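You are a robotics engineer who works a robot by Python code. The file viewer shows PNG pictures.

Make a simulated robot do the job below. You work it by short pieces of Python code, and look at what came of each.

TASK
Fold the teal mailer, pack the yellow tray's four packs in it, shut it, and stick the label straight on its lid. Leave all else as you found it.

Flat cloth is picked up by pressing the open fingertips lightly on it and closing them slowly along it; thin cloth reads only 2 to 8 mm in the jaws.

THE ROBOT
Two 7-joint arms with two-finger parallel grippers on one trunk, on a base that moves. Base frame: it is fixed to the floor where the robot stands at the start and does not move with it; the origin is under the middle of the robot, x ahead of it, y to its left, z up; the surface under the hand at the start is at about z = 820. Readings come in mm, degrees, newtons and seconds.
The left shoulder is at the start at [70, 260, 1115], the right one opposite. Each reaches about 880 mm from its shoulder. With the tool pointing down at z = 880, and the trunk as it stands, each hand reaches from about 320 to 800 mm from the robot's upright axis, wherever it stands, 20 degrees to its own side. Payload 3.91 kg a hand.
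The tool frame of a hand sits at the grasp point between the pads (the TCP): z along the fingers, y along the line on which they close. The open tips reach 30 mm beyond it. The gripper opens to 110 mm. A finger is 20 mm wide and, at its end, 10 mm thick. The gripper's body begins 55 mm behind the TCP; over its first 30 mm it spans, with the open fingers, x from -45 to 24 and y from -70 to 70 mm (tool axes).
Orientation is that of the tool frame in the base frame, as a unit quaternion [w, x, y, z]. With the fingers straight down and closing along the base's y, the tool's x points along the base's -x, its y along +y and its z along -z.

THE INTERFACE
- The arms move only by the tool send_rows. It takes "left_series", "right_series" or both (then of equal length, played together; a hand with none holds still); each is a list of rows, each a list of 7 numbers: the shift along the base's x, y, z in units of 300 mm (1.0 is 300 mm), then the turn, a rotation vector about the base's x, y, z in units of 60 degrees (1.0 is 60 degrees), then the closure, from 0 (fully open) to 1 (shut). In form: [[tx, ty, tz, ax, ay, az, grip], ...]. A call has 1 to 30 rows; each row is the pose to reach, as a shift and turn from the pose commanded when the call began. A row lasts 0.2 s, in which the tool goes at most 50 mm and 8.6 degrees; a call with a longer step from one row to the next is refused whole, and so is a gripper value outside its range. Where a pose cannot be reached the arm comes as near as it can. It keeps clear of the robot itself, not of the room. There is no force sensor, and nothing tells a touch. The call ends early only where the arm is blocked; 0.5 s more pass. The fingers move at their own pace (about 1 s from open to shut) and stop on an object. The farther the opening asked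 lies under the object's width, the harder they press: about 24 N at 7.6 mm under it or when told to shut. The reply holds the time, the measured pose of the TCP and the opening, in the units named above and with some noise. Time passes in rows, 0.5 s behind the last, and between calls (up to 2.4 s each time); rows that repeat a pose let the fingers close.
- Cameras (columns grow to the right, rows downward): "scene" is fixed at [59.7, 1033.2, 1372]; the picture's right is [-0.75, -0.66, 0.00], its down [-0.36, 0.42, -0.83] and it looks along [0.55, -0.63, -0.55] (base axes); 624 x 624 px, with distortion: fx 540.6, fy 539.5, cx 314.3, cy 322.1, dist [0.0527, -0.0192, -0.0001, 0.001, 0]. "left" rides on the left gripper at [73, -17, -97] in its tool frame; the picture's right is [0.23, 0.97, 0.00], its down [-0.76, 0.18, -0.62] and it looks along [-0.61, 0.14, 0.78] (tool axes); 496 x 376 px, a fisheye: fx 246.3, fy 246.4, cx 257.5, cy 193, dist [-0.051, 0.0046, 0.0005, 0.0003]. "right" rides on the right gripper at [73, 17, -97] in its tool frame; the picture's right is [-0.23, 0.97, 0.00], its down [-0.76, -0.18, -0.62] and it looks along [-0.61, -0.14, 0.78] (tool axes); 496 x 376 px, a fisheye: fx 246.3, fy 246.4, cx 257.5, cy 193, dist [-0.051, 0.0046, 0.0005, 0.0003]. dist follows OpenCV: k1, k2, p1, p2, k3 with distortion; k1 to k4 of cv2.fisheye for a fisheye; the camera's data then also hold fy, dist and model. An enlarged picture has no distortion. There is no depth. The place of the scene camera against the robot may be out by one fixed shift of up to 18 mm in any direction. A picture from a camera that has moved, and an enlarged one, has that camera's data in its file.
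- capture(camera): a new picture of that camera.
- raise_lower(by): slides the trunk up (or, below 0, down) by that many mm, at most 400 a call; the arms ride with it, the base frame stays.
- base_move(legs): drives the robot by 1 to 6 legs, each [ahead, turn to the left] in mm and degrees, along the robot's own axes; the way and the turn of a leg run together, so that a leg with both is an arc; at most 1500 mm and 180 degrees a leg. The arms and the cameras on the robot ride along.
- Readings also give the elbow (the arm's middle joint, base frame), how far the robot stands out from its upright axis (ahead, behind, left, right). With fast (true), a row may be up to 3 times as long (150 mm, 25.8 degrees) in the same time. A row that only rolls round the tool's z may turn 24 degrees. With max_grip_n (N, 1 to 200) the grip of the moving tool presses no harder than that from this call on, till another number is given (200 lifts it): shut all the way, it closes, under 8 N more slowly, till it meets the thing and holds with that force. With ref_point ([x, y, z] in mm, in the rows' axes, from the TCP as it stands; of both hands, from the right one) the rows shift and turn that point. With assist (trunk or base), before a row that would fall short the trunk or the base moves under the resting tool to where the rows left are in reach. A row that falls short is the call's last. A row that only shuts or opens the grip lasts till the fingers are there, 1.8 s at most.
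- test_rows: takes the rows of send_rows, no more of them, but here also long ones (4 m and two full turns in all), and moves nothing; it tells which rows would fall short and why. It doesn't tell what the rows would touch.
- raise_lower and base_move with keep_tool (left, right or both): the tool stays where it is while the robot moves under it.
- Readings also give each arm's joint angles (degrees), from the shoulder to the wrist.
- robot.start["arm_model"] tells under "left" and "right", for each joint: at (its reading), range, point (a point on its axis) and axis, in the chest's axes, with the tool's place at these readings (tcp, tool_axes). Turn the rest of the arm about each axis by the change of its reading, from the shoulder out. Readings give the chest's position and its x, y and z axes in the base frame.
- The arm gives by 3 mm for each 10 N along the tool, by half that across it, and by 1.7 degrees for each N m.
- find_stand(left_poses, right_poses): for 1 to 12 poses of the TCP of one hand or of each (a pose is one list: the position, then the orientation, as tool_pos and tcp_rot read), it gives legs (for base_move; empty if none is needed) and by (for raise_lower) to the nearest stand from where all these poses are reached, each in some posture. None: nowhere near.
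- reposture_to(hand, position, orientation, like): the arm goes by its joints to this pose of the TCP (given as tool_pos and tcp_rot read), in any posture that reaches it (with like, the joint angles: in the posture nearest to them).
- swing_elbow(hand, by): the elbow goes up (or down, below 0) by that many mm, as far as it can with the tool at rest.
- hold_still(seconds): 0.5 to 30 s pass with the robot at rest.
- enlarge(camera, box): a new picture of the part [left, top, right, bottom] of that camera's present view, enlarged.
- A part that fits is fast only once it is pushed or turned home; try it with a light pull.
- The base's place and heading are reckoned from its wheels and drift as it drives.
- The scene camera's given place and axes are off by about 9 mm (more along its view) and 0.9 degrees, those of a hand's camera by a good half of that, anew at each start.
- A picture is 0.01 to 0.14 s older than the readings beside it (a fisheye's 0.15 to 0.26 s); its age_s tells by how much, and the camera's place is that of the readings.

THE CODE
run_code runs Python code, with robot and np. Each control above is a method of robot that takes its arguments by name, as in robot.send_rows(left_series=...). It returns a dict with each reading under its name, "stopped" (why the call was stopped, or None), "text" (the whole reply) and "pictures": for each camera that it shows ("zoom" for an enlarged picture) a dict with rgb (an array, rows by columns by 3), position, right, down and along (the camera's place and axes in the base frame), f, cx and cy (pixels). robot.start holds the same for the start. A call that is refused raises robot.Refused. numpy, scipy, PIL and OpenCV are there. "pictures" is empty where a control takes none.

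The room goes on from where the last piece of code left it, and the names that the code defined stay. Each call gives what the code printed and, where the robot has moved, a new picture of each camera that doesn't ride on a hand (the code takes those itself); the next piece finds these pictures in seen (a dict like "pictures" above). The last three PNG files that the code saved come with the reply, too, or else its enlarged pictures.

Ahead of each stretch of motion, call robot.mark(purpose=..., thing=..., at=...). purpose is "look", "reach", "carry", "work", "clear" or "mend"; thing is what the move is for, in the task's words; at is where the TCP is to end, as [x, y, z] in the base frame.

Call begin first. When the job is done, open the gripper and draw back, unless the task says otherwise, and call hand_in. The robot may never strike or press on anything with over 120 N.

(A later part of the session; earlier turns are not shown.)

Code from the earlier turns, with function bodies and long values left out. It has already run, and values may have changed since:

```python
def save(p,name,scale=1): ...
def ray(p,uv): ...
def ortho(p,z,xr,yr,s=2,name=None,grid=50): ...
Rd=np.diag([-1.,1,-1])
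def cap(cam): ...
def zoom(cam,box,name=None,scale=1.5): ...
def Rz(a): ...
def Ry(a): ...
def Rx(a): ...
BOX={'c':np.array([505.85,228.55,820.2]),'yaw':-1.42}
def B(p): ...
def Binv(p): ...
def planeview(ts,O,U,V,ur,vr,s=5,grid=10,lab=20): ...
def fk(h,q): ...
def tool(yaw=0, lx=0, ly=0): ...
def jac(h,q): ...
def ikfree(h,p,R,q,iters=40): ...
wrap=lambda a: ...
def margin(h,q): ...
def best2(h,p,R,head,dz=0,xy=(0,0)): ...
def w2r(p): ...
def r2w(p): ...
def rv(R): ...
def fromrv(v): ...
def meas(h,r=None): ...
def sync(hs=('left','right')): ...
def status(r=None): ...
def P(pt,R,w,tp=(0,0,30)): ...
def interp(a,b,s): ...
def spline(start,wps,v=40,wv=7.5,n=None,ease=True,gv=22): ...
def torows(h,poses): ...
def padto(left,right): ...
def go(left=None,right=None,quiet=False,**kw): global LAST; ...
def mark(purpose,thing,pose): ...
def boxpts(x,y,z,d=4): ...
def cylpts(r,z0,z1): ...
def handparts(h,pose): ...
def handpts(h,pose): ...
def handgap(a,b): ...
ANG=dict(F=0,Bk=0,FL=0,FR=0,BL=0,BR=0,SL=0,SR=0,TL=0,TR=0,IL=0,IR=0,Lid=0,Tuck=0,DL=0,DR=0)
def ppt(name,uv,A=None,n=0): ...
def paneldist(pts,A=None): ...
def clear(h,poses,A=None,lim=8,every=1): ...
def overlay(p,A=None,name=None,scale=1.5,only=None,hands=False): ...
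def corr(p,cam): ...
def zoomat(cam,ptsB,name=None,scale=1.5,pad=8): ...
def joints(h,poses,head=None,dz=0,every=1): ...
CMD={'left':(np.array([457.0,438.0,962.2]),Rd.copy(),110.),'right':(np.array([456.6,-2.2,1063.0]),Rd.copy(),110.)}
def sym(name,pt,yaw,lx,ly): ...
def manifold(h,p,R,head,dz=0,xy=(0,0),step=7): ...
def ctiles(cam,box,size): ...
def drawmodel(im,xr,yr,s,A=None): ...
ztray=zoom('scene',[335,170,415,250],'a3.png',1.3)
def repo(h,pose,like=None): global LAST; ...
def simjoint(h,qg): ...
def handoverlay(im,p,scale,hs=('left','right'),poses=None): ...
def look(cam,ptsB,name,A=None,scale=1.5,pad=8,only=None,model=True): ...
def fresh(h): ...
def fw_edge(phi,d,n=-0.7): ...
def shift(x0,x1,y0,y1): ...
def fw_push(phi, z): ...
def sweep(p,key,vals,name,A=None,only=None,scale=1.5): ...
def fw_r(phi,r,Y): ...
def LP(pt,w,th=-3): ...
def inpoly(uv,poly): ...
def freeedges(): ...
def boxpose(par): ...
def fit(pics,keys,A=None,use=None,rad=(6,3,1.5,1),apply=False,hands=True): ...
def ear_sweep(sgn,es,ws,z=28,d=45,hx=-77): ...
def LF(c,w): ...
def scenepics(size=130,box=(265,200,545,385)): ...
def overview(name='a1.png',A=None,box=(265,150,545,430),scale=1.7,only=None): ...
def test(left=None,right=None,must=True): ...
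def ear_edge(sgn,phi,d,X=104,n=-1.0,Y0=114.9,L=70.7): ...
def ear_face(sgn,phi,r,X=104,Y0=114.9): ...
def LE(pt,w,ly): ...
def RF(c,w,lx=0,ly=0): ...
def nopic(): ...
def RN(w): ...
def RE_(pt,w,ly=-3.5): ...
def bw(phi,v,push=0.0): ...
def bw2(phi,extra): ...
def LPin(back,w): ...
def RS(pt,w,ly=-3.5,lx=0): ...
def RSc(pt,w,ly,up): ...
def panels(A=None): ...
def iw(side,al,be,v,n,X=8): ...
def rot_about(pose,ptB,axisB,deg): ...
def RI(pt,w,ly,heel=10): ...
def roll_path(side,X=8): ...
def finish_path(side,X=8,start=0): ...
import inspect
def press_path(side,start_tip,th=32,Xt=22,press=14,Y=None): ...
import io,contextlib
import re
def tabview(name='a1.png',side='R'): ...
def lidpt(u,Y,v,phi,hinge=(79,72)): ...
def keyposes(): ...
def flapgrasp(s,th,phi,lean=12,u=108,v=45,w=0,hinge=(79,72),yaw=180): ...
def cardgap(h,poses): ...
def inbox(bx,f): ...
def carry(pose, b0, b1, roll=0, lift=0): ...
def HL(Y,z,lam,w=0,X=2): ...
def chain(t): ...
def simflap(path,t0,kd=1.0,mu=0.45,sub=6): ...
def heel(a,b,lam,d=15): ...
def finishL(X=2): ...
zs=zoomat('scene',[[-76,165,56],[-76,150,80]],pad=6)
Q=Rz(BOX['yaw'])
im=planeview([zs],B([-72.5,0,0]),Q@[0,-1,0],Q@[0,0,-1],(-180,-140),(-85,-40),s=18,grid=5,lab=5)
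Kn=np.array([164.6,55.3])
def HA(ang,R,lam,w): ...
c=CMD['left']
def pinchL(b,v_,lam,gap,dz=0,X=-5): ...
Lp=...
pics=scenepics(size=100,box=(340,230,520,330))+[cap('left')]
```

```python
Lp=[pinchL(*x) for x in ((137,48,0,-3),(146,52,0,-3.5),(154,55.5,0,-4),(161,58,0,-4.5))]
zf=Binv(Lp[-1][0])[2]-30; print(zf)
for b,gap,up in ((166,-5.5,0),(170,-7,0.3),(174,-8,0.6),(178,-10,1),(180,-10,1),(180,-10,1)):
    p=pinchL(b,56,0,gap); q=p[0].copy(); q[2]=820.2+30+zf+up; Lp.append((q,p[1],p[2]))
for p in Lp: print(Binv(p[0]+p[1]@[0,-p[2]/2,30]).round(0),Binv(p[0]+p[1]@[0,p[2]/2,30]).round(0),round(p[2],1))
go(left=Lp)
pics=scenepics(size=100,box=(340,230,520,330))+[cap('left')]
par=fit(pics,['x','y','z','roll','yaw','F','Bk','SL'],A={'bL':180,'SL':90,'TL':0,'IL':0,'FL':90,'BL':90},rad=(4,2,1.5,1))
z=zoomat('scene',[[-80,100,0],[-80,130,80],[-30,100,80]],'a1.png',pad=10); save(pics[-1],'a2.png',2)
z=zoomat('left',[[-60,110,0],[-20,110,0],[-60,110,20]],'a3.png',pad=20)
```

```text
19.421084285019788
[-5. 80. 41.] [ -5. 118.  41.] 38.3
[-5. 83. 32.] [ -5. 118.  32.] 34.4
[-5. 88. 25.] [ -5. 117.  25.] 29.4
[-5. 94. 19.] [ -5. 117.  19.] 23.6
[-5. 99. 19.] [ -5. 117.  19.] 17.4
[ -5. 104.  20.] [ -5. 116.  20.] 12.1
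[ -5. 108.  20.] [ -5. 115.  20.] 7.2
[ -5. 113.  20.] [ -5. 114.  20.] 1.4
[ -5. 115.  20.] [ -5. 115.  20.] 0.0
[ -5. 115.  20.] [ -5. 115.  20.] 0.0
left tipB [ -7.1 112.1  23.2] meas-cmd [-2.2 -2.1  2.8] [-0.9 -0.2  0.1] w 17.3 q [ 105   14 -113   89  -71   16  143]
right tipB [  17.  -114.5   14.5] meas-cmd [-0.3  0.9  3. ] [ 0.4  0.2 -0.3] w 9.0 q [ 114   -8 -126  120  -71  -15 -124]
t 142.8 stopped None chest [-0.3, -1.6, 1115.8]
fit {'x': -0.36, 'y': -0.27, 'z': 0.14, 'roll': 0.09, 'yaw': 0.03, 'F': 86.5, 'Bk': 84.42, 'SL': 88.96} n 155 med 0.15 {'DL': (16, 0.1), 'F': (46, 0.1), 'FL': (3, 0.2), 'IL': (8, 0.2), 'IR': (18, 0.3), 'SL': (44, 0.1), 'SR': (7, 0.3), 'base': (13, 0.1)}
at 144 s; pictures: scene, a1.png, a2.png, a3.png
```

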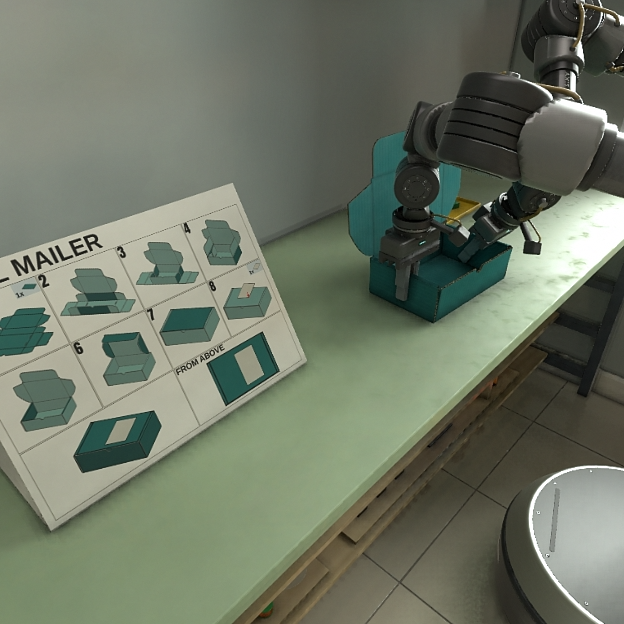

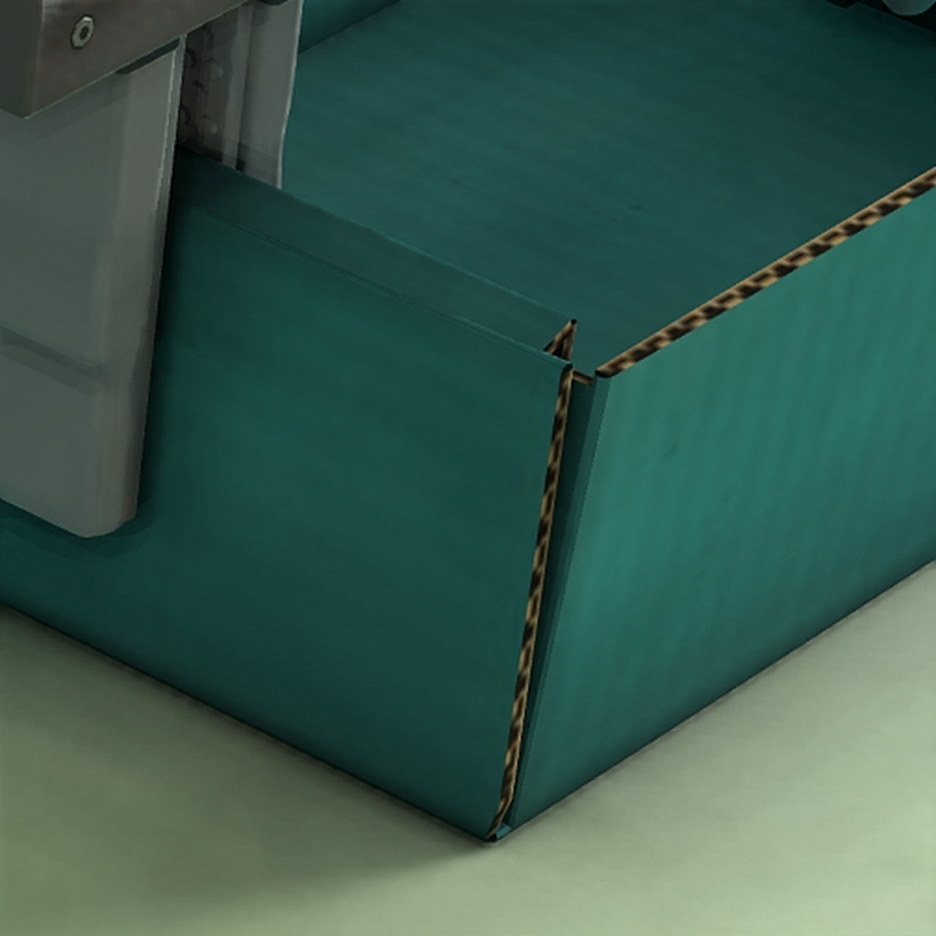

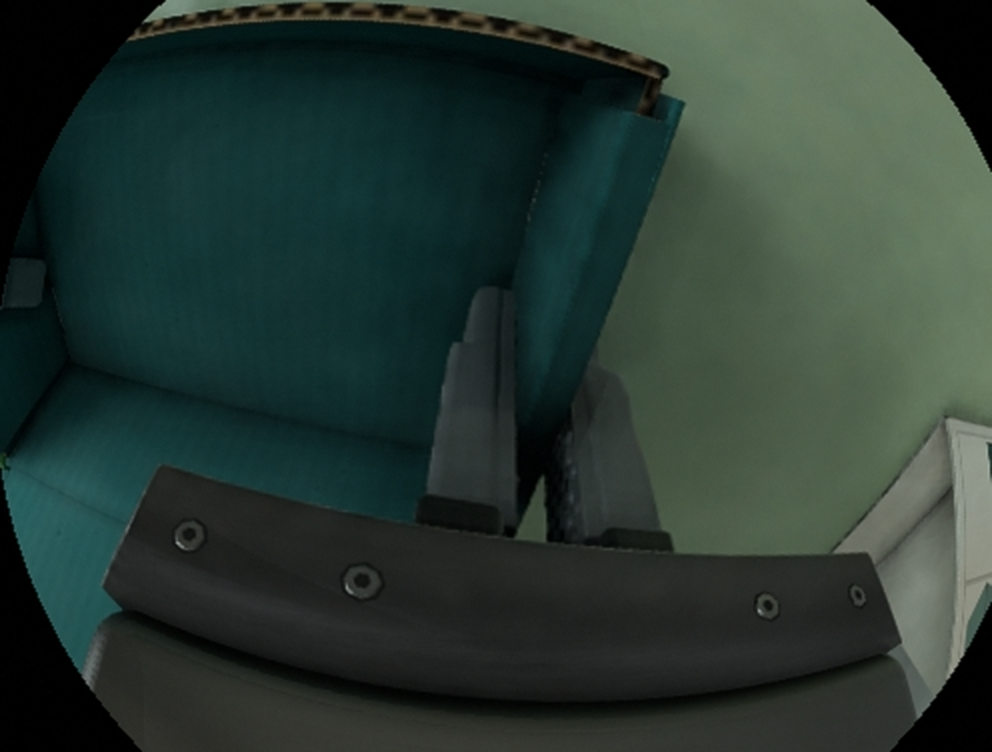

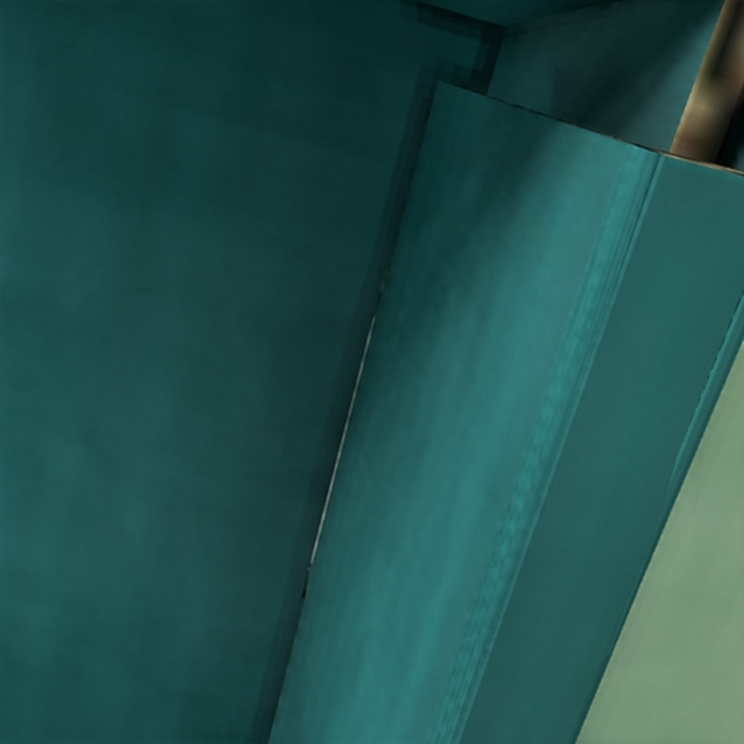

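```python
c=CMD['left']; Q=Rz(BOX['yaw'])
Lp=[(c[0]+Q@[0,0,z],c[1],0.) for z in (2,4,5.5,5.5)]
go(left=Lp)
z=zoomat('scene',[[-80,100,0],[-80,130,80],[-30,100,80]],'a1.png',pad=10)
z=zoomat('left',[[-60,110,0],[-20,110,0],[-60,110,20]],'a3.png',pad=20)
```

```text
left tipB [ -6.7 115.2  25. ] meas-cmd [-1.8  0.4 -0.9] [ 0.2 -0.2  0.4] w 8.7 q [ 105   14 -113   89  -71   15  143]
right tipB [  17.2 -114.3   14.5] meas-cmd [-0.1  0.9  3. ] [ 0.7  0.2 -0.2] w 9.0 q [ 115   -8 -126  120  -71  -15 -124]
t 144.8 stopped None chest [-0.6, -1.1, 1116.5]
at 145 s; pictures: scene, a1.png, a3.png
```

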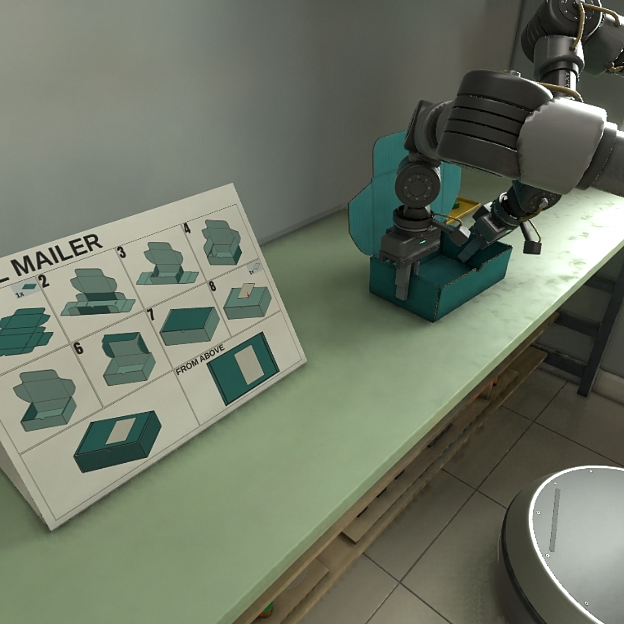

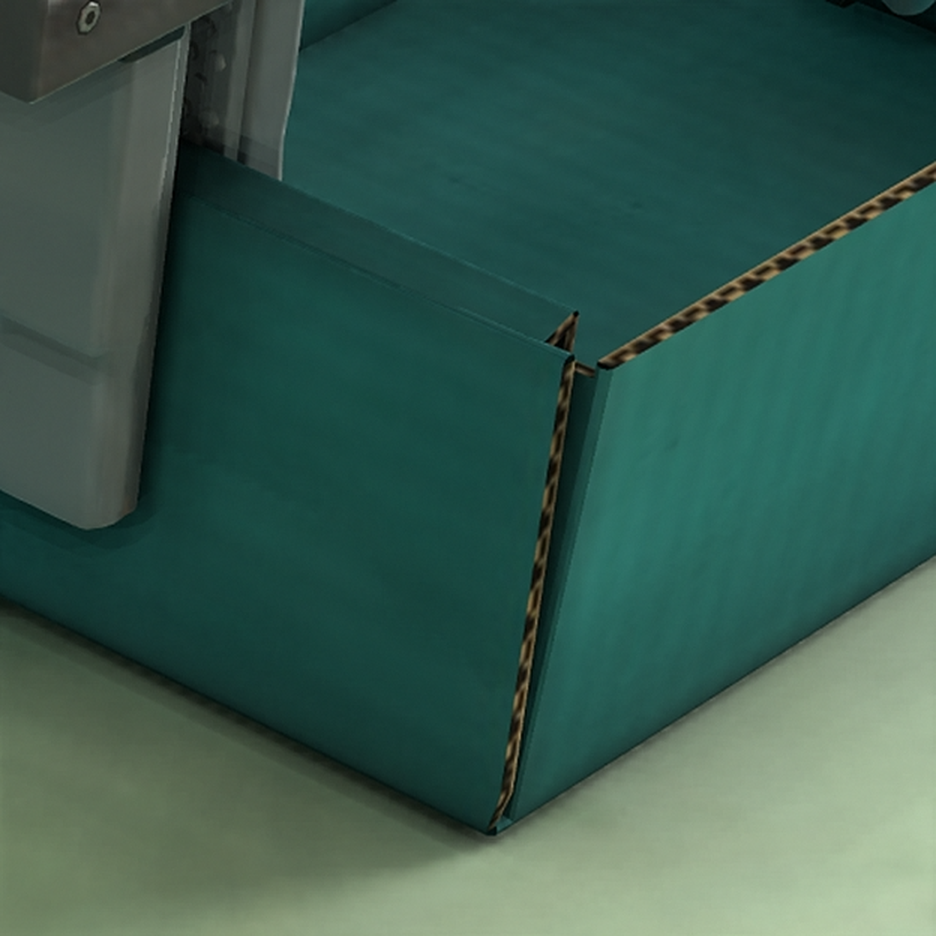

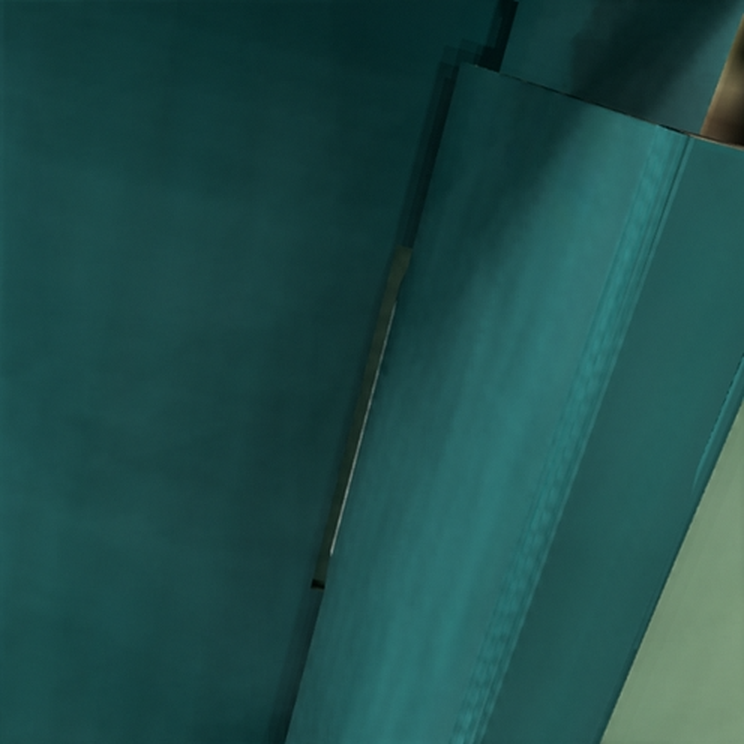

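```python
pp=press_path('L',[-5.5,114.9,23.5],th=32,Xt=9,press=15)
pp=pp[:9]+[(pp[-1][0],pp[-1][1],13.5)]*2+[(pp[-1][0]+Rz(BOX['yaw'])@[0.6,0,-3],pp[-1][1],13.5)]*2
buf=io.StringIO()
with contextlib.redirect_stdout(buf): clear('left',[(a,b,9) for a,b,c in pp[:6]]+[(pp[5][0]+[0,0,-7],pp[5][1],9)],A={'SL':90,'bL':180},lim=25)
print(re.findall(r"\('cam', '\w+'\): \([^)]*\)",buf.getvalue()), min(handgap(a,CMD['right']) for a in pp[:7]))
test(left=pp)
mark('work','left side wall of the mailer: press its top down to lock the tabs',pp[-1])
go(left=pp,max_grip_n=12)
ANG.update(SL=90,bL=180,FL=90,BL=90)
pics=scenepics(size=100,box=(340,230,520,330))+[cap('left'),cap('right')]
par=fit(pics,['x','y','yaw','F','Bk','SL'],rad=(6,3,1.5,1),apply=True)
p,R,w=meas('left'); print(Binv(p+R@[24,0,-55]))
save(pics[-2],'a1.png',2); z=zoomat('left',[[-72,108,66],[-72,122,80]],'a2.png',pad=30)
z=zoomat('right',[[60,110,0],[-60,110,0],[60,110,70]],'a3.png')
```

```text
edge at end of the turn [-56.4 114.9  77.8]
[] 112.19234779029628
TEST: every row is in reach
left tipB [  6.7 113.6  10.7] meas-cmd [-5.3 -1.2 14.4] [-0.2  1.2 -0. ] w 13.8 q [ 102   26 -113  114  -56  -25  152]
right tipB [  15.8 -115.1   13.8] meas-cmd [-1.6  0.1  2.2] [ 0.5  0.1 -0. ] w 9.0 q [ 115   -8 -126  120  -71  -14 -125]
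t 147.7 stopped None chest [-3.2, -1.7, 1114.7]
fit {'x': -2.82, 'y': -0.82, 'yaw': 0.33, 'F': 86.97, 'Bk': 84.28, 'SL': 88.2} n 168 med 0.23 {'BR': (2, 0.3), 'DL': (16, 0.1), 'DR': (6, 0.5), 'F': (56, 0.2), 'FL': (3, 0.5), 'FR': (1, 0.1), 'IL': (4, 0.9), 'IR': (4, 0.5), 'SL': (55, 0.2), 'SR': (19, 0.3), 'base': (2, 2.4)}
[-53.89 115.02  71.47]
at 148 s; pictures: scene, a1.png, a2.png, a3.png
```

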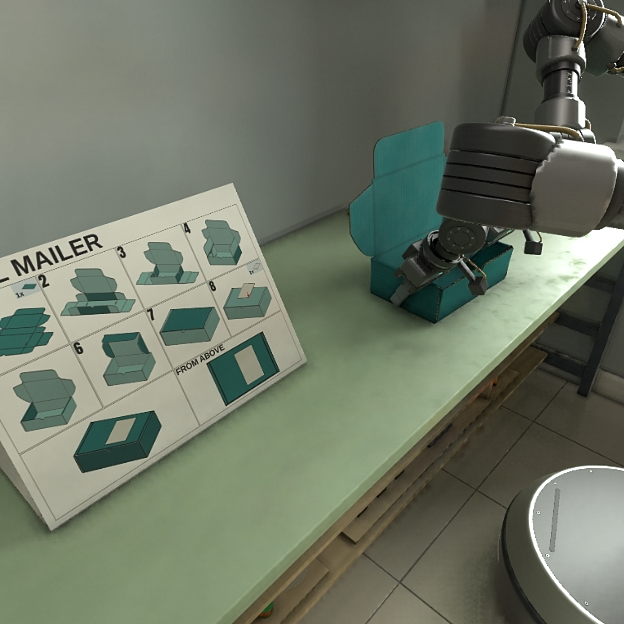

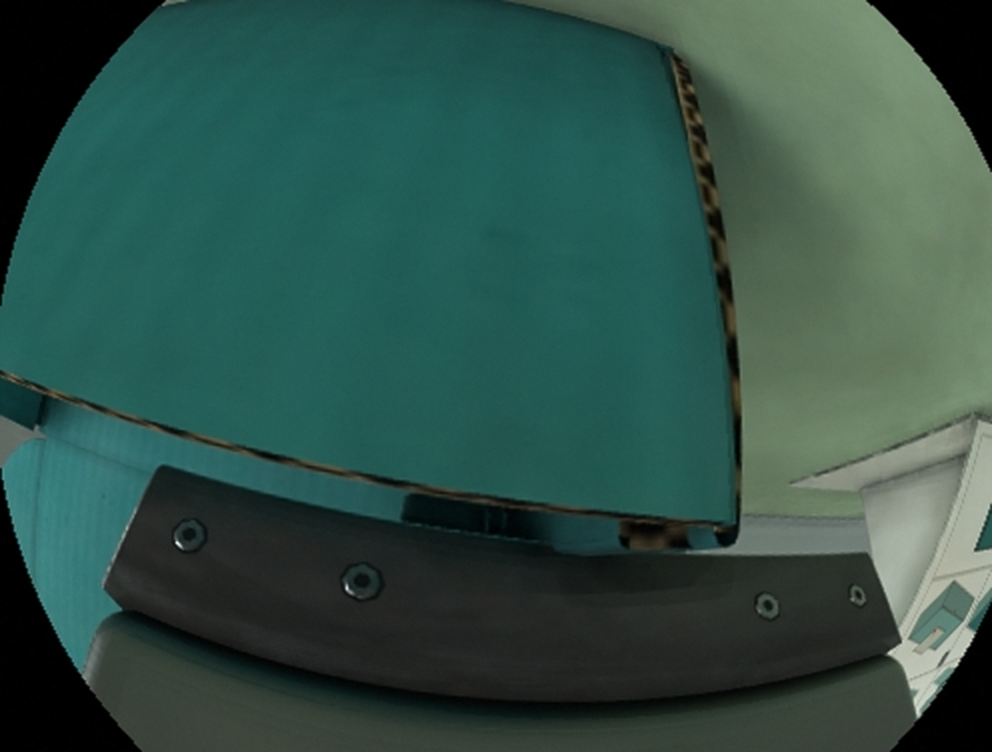

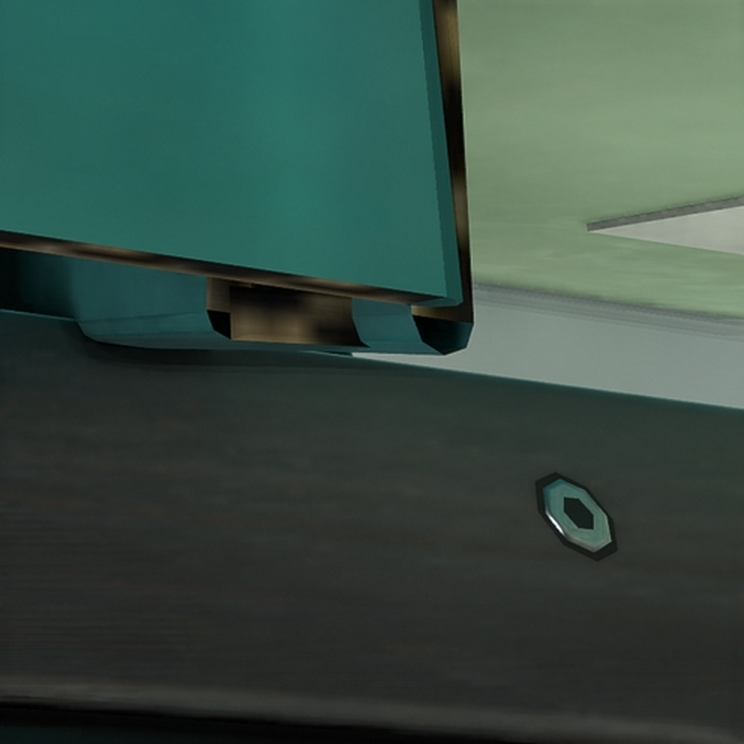

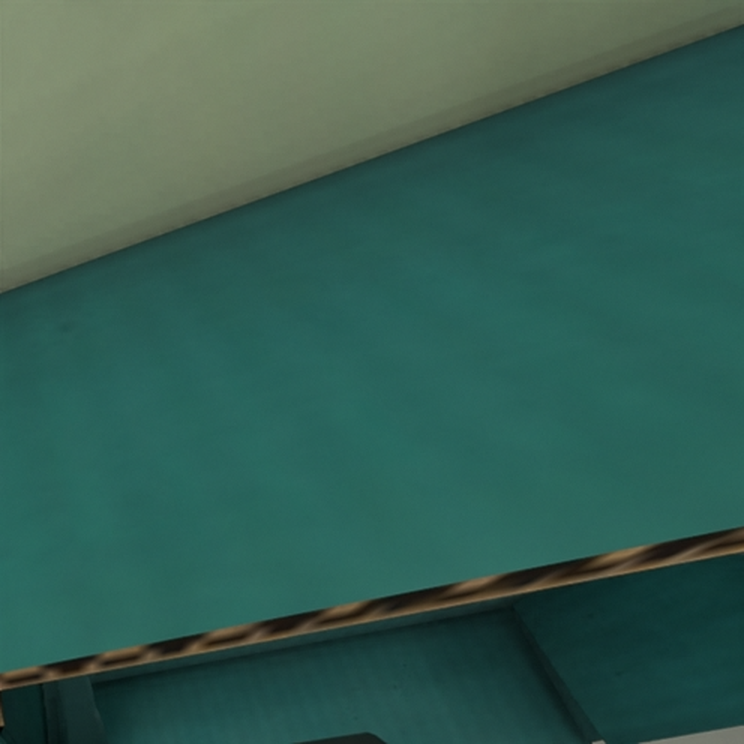

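```python
print(BOX,ANG)
HG=(81.5,72.2)
def ev(bx,dz,items):
    return inbox(bx,lambda:[(h[0]+n,int(o[0]),int(o[1][6])) for h,n,f in items for ps in [f()] for o in [best2(h,ps[0],ps[1],17.3,dz)[0]]])
items=[('left','42',lambda:flapgrasp(1,96,42,6,hinge=HG)),('right','42',lambda:flapgrasp(-1,96,42,6,hinge=HG)),('right','48',lambda:flapgrasp(-1,96,48,6,hinge=HG)),
       ('right','stop',lambda:P([92,0,35],tool(180,5,0),100)),('left','stop',lambda:P([92,0,35],tool(180,5,0),100))]
for x,y,yaw in ((540,170,5),(560,150,12),(580,170,8),(600,170,15),(560,120,10)):
    for dz in (0,100): print(x,y,yaw,dz,ev(dict(c=np.array([x,y,820.2]),yaw=yaw),dz,items))
nopic()
```

```text
{'c': array([491.02, 169.31, 820.2 ]), 'yaw': np.float64(-4.873293104212922)} {'F': 86.97144559152866, 'Bk': 84.275205508616, 'FL': 90, 'FR': 90, 'BL': 90, 'BR': 90, 'SL': 88.20372242625571, 'SR': 90, 'TL': 0, 'TR': 0, 'IL': 0, 'IR': 0, 'Lid': -0.5743297166462316, 'Tuck': 0, 'DL': -0.30686077652480076, 'DR': 0, 'bR': 180, 'bL': 180}
540 170 5 0 [('l42', 11, 23), ('r42', 3, 75), ('r48', 11, 63), ('rstop', -4, -10), ('lstop', -16, -18)]
540 170 5 100 [('l42', 18, 19), ('r42', -2, 83), ('r48', 5, 71), ('rstop', -10, -4), ('lstop', -23, 37)]
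560 150 12 0 [('l42', 15, 43), ('r42', 11, 63), ('r48', 13, 49), ('rstop', -12, -10), ('lstop', -26, 7)]
560 150 12 100 [('l42', 20, -111), ('r42', 3, 73), ('r48', 10, 56), ('rstop', -18, -4), ('lstop', -99, 0)]
580 170 8 0 [('l42', 19, 19), ('r42', 11, 61), ('r48', 15, 49), ('rstop', -25, 13), ('lstop', -99, 0)]
580 170 8 100 [('l42', 20, 13), ('r42', 5, 67), ('r48', 12, 54), ('rstop', -99, 0), ('lstop', -99, 0)]
600 170 15 0 [('l42', 16, 33), ('r42', 15, 41), ('r48', 19, 30), ('rstop', -99, 0), ('lstop', -99, 0)]
600 170 15 100 [('l42', 23, -112), ('r42', 19, -107), ('r48', 16, 32), ('rstop', -99, 0), ('lstop', -99, 0)]
560 120 10 0 [('l42', 15, 43), ('r42', 6, 69), ('r48', 9, 53), ('rstop', 0, -26), ('lstop', -99, 0)]
560 120 10 100 [('l42', 20, -109), ('r42', 0, 82), ('r48', 8, 62), ('rstop', -4, -21), ('lstop', -99, 0)]
at 148 s; pictures: none.png
```

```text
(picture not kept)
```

```python
def toolW(yaw=0,lx=0,ly=0,head=0): return Rz(head)@Rx(-ly)@Ry(lx)@Rz(yaw)@Rd
def PW(pt,R,w,tp=(0,0,30)): return (np.asarray(pt,float)-R@np.asarray(tp,float),R,float(w))
def along(p,d,w=None): return (p[0]-p[1][:,2]*d,p[1],p[2] if w is None else w)
ml,mr=meas('left'),meas('right')
l1=(ml[0]+[0,0,2],CMD['left'][1],22.); r1=(mr[0]+[0,0,1],CMD['right'][1],22.)
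LW=along(flapgrasp(1,0,96,8,hinge=HG),62,24)
Lp=[interp(CMD['left'],l1,0.5),l1]+spline(l1,[along(l1,40),along(l1,82),P([-45,150,135],tool(-35,-22,0),24),P([-15,205,190],tool(-110,-8,5),24),P([40,215,240],tool(-190,0,8),24),LW],v=36,wv=8.2)
RV=PW([705,-135,925],toolW(180,-20,0),60)
Rp=[r1,r1]+spline(r1,[along(r1,40),along(r1,82),P([-45,-165,125],tool(-35,-24,0),30),PW([530,-130,960],toolW(-105,-18,0),45),RV],v=36,wv=8.2)
print(len(Lp),len(Rp))
clear('left',Lp[2:],lim=14); clear('right',Rp[2:],lim=14); print('card',cardgap('left',Lp))
a,b=padto(Lp,Rp); print('gap',min(handgap(x,y) for x,y in zip(a[::2],b[::2])))
test(left=Lp,right=Rp); joints('left',[LW]); joints('right',[RV]); nopic()
```

```text
39 28
left near: {('f+', 'FL'): (9.1, 1), ('f+', 'BL'): (9.1, 0), ('f+', 'SL'): (3.8, 1), ('f+', 'TL'): (5.2, 1), ('f+', 'IL'): (10.3, 1), ('f-', 'FL'): (9.6, 0), ('f-', 'BL'): (9.9, 0), ('f-', 'SL'): (13.6, 0), ('f-', 'TL'): (9.9, 0), ('f-', 'IL'): (7.1, 0), ('body', 'TL'): (13.2, 0)}
right near: {('f+', 'FR'): (10.1, 0), ('f+', 'BR'): (10.0, 0), ('f+', 'SR'): (13.0, 0), ('f+', 'TR'): (8.9, 0), ('f+', 'IR'): (6.5, 0), ('f-', 'FR'): (8.3, 1), ('f-', 'BR'): (8.6, 0), ('f-', 'SR'): (5.0, 1), ('f-', 'TR'): (6.4, 1), ('f-', 'IR'): (11.5, 1)}
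card 123.6
gap 110.83548827598088
TEST: left hand would fall short: row 22, 23, 24, 25, 26, 27, 28, 29, 30 (row 22: joint 5, 7 at its end (1 is at the shoulder); short by 3.0 mm and 127.0 degrees; the last pose is in reach with the trunk moved by 150.0 mm; with assist the robot looks for a place from which the rows are in reach)
Traceback (most recent call last):
  File "code108", line 13, in <module>
    test(left=Lp,right=Rp); joints('left',[LW]); joints('right',[RV]); nopic()
    ~~~~^^^^^^^^^^^^^^^^^^
  File "code48", line 10, in test
    if must and 'every row is in reach' not in t: raise RuntimeError('test failed')
                                                  ^^^^^^^^^^^^^^^^^^^^^^^^^^^^^^^^^
RuntimeError: test failed
at 148 s; pictures: scene
```

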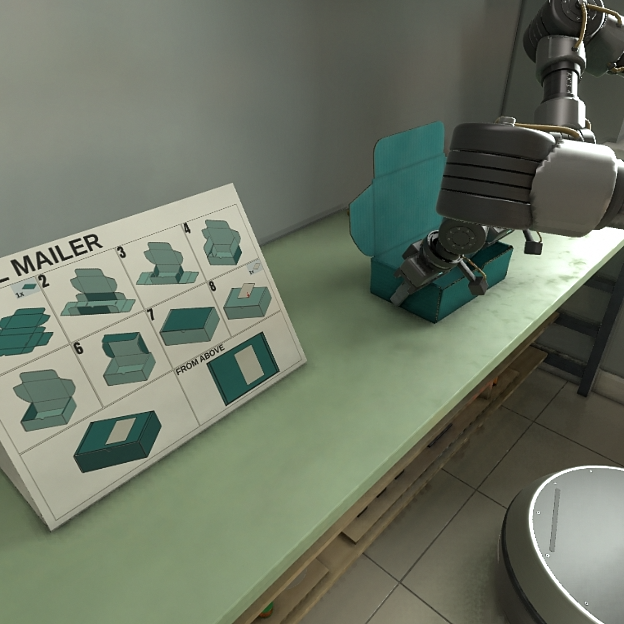

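```python
items=[(h,n,(lambda s=s,th=th,up=up,ln=ln:along(flapgrasp(s,th,96,ln,hinge=HG),up))) for h,s in (('left',1),('right',-1)) for n,th,up,ln in (('up',0,45,8),('0',0,0,8),('50',50,0,8),('96',96,0,8))]
for dz in (0,60,120): print(dz,ev(dict(c=BOX['c'].copy(),yaw=BOX['yaw']),dz,items))
items=[('left','42',lambda:flapgrasp(1,96,42,8,hinge=HG)),('right','42',lambda:flapgrasp(-1,96,42,8,hinge=HG)),('left','42o',lambda:along(flapgrasp(1,96,42,8,hinge=HG),35)),('right','42o',lambda:along(flapgrasp(-1,96,42,8,hinge=HG),35)),
       ('right','stop',lambda:P([93,-50,38],tool(180,3,-25),100)),('left','tk0',lambda:P([-10,0,215],tool(-90,0,0),100)),('left','tk1',lambda:P([-10,0,90],tool(-90,0,0),100))]
for x,y,yaw in ((555,160,12),(575,150,15)):
    for dz in (0,60,120): print(x,y,yaw,dz,ev(dict(c=np.array([x,y,820.2]),yaw=yaw),dz,items))
nopic()
```

```text
0 [('lup', -2, -43), ('l0', -1, -31), ('l50', 16, -91), ('l96', 19, -35), ('rup', 21, -86), ('r0', 21, -84), ('r50', 23, -22), ('r96', 21, 25)]
60 [('lup', -2, -37), ('l0', -1, -30), ('l50', 18, -87), ('l96', 19, -31), ('rup', 22, -84), ('r0', 24, -81), ('r50', 25, -21), ('r96', 24, 26)]
120 [('lup', -5, -38), ('l0', 1, -152), ('l50', 21, -87), ('l96', 22, -31), ('rup', 23, -82), ('r0', 25, -83), ('r50', 24, -21), ('r96', 22, 26)]
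555 160 12 0 [('l42', 13, 48), ('r42', 7, 68), ('l42o', 7, 57), ('r42o', 4, 76), ('rstop', 28, -28), ('ltk0', 10, 67), ('ltk1', 14, 74)]
555 160 12 60 [('l42', 16, -111), ('r42', 3, 75), ('l42o', 7, 68), ('r42o', 0, 85), ('rstop', 32, -29), ('ltk0', 13, 70), ('ltk1', 15, 73)]
555 160 12 120 [('l42', 22, -119), ('r42', 11, -85), ('l42o', 14, -89), ('r42o', 4, -84), ('rstop', 30, -32), ('ltk0', 14, 74), ('ltk1', 14, 73)]
575 150 15 0 [('l42', 14, 49), ('r42', 11, 57), ('l42o', 10, 58), ('r42o', 6, 65), ('rstop', 28, -35), ('ltk0', 5, 80), ('ltk1', 10, 70)]
575 150 15 60 [('l42', 14, -109), ('r42', 12, -107), ('l42o', 5, 65), ('r42o', 6, -111), ('rstop', 28, -40), ('ltk0', 8, 68), ('ltk1', 10, 72)]
575 150 15 120 [('l42', 21, -94), ('r42', 19, -90), ('l42o', 15, -94), ('r42o', 12, -91), ('rstop', 24, -42), ('ltk0', 10, 70), ('ltk1', 10, 66)]
at 148 s; pictures: none.png
```

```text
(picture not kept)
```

```python
Lp=[interp(CMD['left'],l1,0.5),l1]+spline(l1,[along(l1,40),along(l1,82),P([-45,150,135],tool(-35,-22,0),24),P([-25,195,175],tool(-105,-12,4),24),P([-5,210,205],tool(-175,-8,6),24)],v=36,wv=8.2)
print(len(Lp),len(Rp)); clear('left',Lp[6:],lim=20)
test(left=Lp,right=Rp)
mark('reach','packs in the yellow tray',RV)
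go(left=Lp,right=Rp,max_grip_n=200)
pr_=cap('right'); save(pr_,'a1.png',2); pl_=cap('left'); save(pl_,'a2.png',2)
pics=scenepics(size=110,box=(330,110,530,330))+[pl_]
par=fit(pics,['x','y','yaw','F','Bk','Lid','SL','SR'],rad=(6,3,1.5,1),apply=True)
z=zoomat('scene',[[-90,-130,0],[90,130,0],[90,-130,150],[-90,130,0]],'a3.png')
```

```text
27 28
left near: {}
TEST: every row is in reach
left tipB [ -5.9 209.4 205. ] meas-cmd [-0.8 -0.6  0.1] [-0.   0.2  0. ] w 23.4 q [ 131   24 -126   88  -62   36  -41]
right tipB [ 238.6 -285.3  104.8] meas-cmd [-0.4 -0.2  0. ] [-0.2 -0.   0. ] w 59.9 q [ 120   34 -126   94  -65    4  -15]
t 154.8 stopped None chest [0.0, -0.7, 1115.5]
fit {'x': -0.09, 'y': 0.51, 'yaw': 0.14, 'F': 86.72, 'Bk': 84.89, 'Lid': -0.86, 'SL': 89.33, 'SR': 90.04} n 505 med 0.24 {'BL': (2, 1.3), 'BR': (4, 0.8), 'DL': (95, 0.4), 'DR': (66, 0.2), 'F': (127, 0.2), 'FR': (1, 4.1), 'IL': (2, 0.7), 'IR': (64, 0.2), 'SL': (82, 0.1), 'SR': (17, 0.4), 'Tuck': (29, 0.5), 'base': (16, 0.3)}
at 155 s; pictures: scene, a1.png, a2.png, a3.png
```

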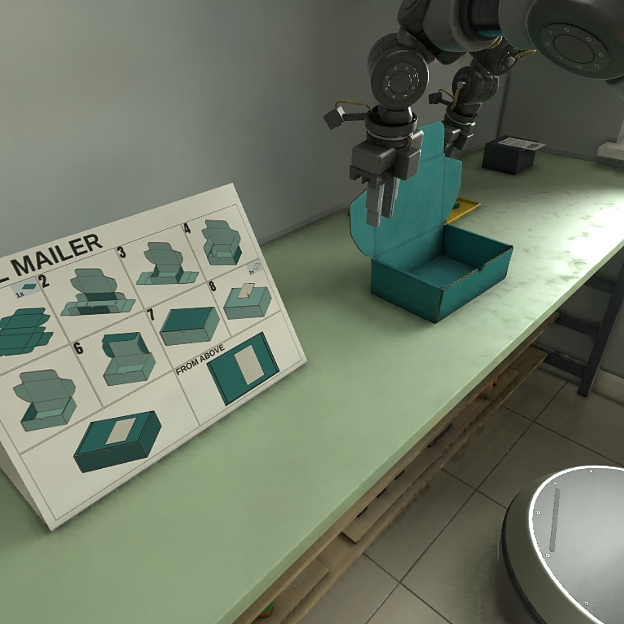

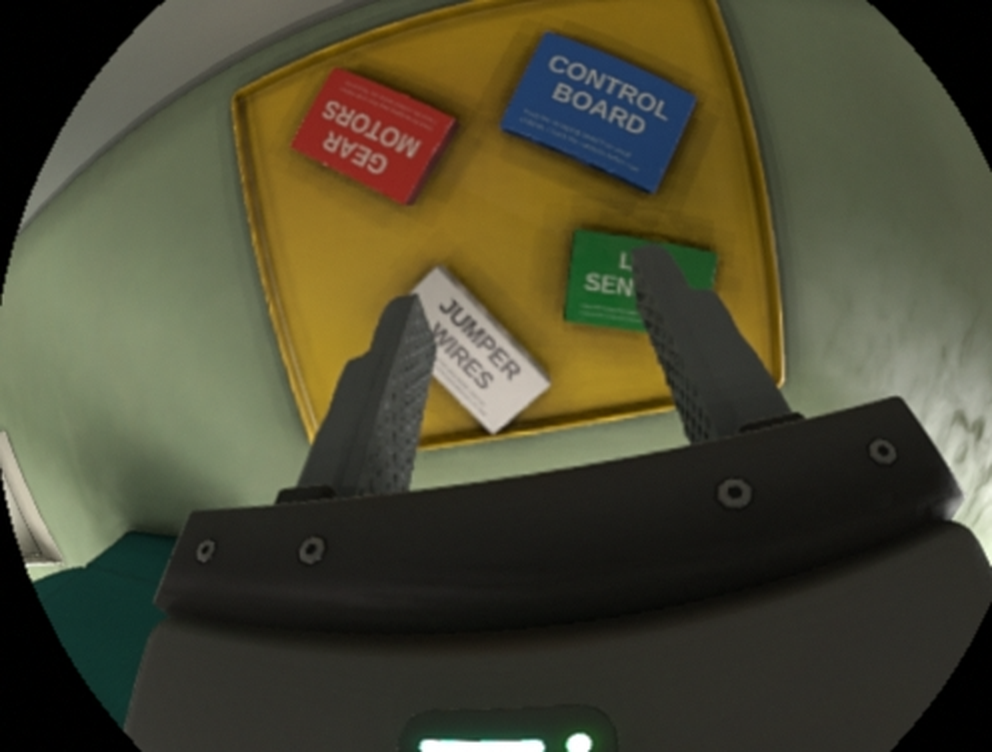

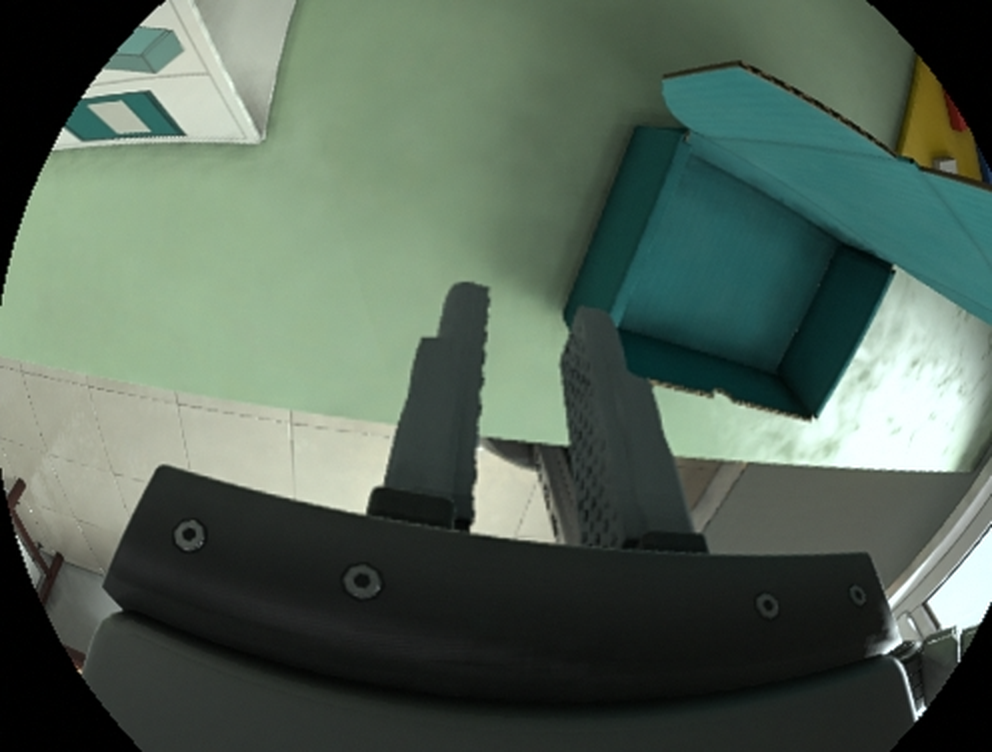

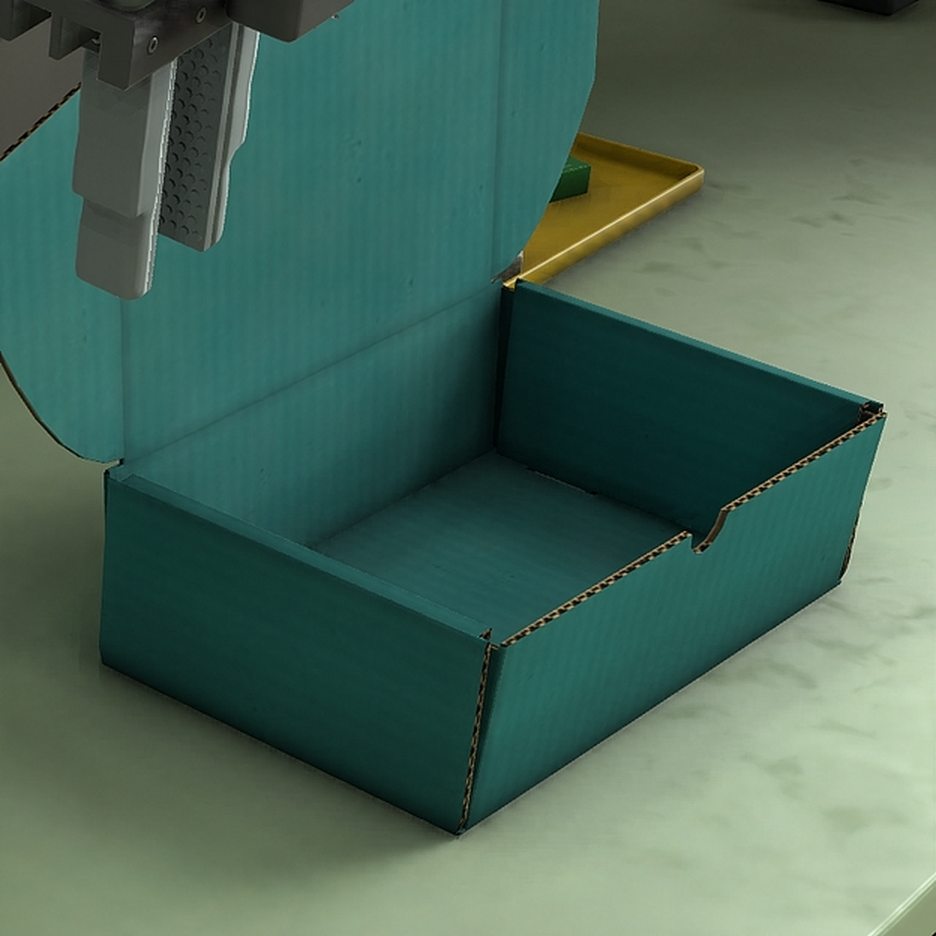

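```python
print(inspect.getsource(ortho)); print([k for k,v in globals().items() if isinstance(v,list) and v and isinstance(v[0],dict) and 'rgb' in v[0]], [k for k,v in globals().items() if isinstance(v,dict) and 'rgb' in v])
TR0=ctiles('right',[120,0,380,230],130)
im=planeview(TR0,[0,0,845],[0,-1,0],[-1,0,0],(-20,270),(-870,-620),s=4,grid=10,lab=20); im.save('a1.png')
zl=zoom('left',[420,20,496,96],'a2.png',1.3)
zs=zoom('scene',[425,175,485,235],'a3.png',1.3)
```

```text
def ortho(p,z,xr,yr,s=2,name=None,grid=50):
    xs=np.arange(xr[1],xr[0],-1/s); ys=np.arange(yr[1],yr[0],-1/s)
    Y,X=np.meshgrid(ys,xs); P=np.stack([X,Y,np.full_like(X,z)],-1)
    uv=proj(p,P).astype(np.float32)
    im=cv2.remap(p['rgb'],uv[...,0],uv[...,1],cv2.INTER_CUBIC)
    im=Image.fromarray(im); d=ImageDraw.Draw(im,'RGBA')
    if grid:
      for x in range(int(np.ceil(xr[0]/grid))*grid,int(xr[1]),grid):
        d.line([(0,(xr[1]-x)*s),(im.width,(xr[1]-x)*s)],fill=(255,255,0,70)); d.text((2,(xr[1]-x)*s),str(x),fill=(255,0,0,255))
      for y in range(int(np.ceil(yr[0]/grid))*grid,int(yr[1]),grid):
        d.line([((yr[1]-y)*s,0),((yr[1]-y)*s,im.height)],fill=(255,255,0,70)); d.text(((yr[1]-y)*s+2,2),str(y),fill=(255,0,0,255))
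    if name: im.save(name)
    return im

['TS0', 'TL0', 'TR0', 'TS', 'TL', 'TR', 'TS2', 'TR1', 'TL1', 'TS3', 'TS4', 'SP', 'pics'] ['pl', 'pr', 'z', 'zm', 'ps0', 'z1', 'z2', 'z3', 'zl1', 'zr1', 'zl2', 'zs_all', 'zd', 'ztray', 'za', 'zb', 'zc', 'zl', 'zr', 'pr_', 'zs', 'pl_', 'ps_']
at 155 s; pictures: a1.png, a2.png, a3.png
```

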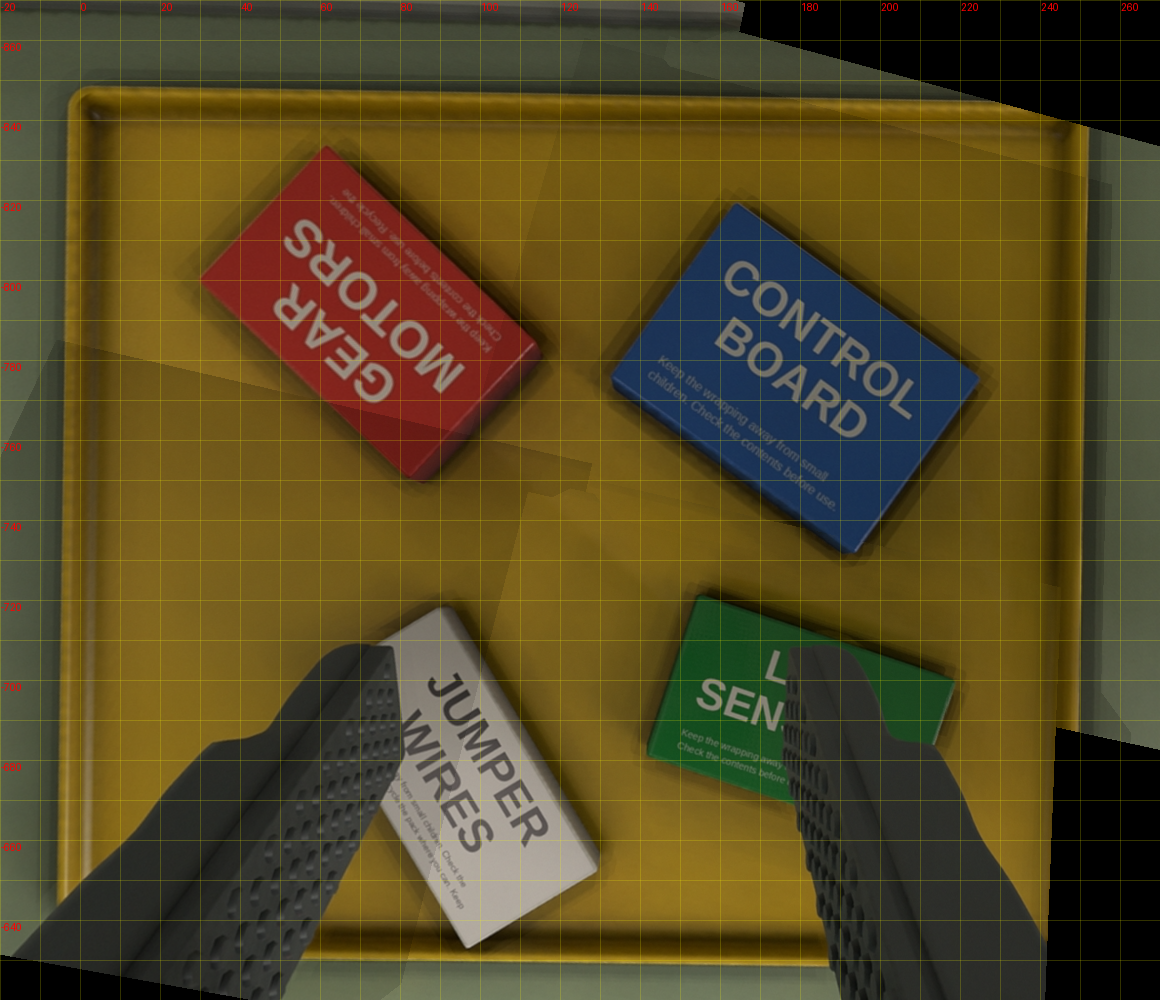

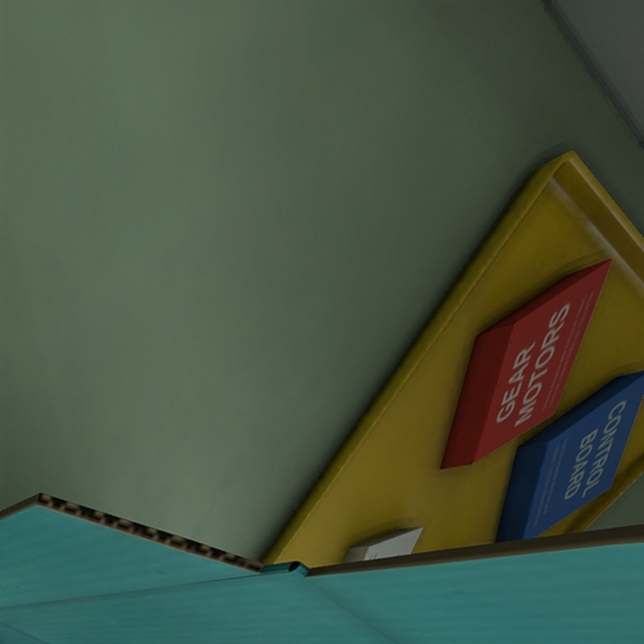

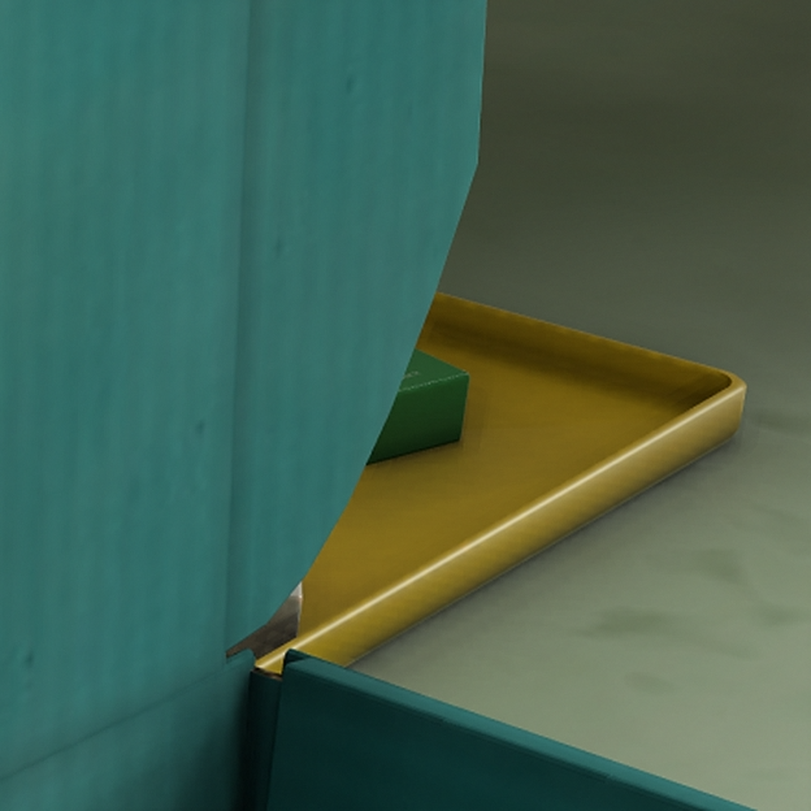

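```python
cR=TR0[0]['position']; print(cR)
def pv(px,py): return np.array([870-py/4,20-px/4,845.])
def tri2(Pp,p,uv):
    A=np.zeros((3,3));b=np.zeros(3)
    for o,d in ((cR,(Pp-cR)/np.linalg.norm(Pp-cR)),(p['position'],ray(p,uv))):
        M=np.eye(3)-np.outer(d,d);A+=M;b+=M@o
    X=np.linalg.solve(A,b); return X.round(1),round(float(np.linalg.norm(np.cross(X-p['position'],ray(p,uv)))),1)
def vh(p,top,uv):
    d=ray(p,uv); o=p['position']; t=((top-o)[:2]@d[:2])/(d[:2]@d[:2]); return round(float((o+t*d)[2]),1)
u=lambda x,y:(np.array([x,y])+0.5)/1.3-0.5
for n,a,p,b,c in (('red',(326,146),zl,(611,260),None),('red',(200,281),zl,(512,322),(479,334)),('red',(405,477),zl,(471,462),(441,468)),('blue',(613,376),zl,(541,437),(516,448)),('white',(443,607),zl,(421,527),None),('green',(905,840),zs,(469,373),(461,440))):
    X,e=tri2(pv(*a),p,u(*b)); print(n,X,e,vh(p,X,u(*c)) if c else '')
zt=zoom('left',[440,50,496,106],'a2.png',1.5)
save(ztray,'a1.png',1.4); print(ztray['position'],ztray.get('fixed'))
```

```text
[ 725.31 -144.86 1065.18]
red [834.9 -59.6 838.5] 1.7 
red [801.2 -26.3 837. ] 1.2 823.8
red [751.  -79.2 837.1] 0.7 823.1
blue [ 779.5 -132.4  829.8] 0.0 821.0
white [717.2 -88.1 833.4] 0.7 
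green [ 657.1 -208.9  837.1] 0.6 823.9
[  59.93 1034.17 1363.54] True
at 155 s; pictures: a2.png, a1.png
```

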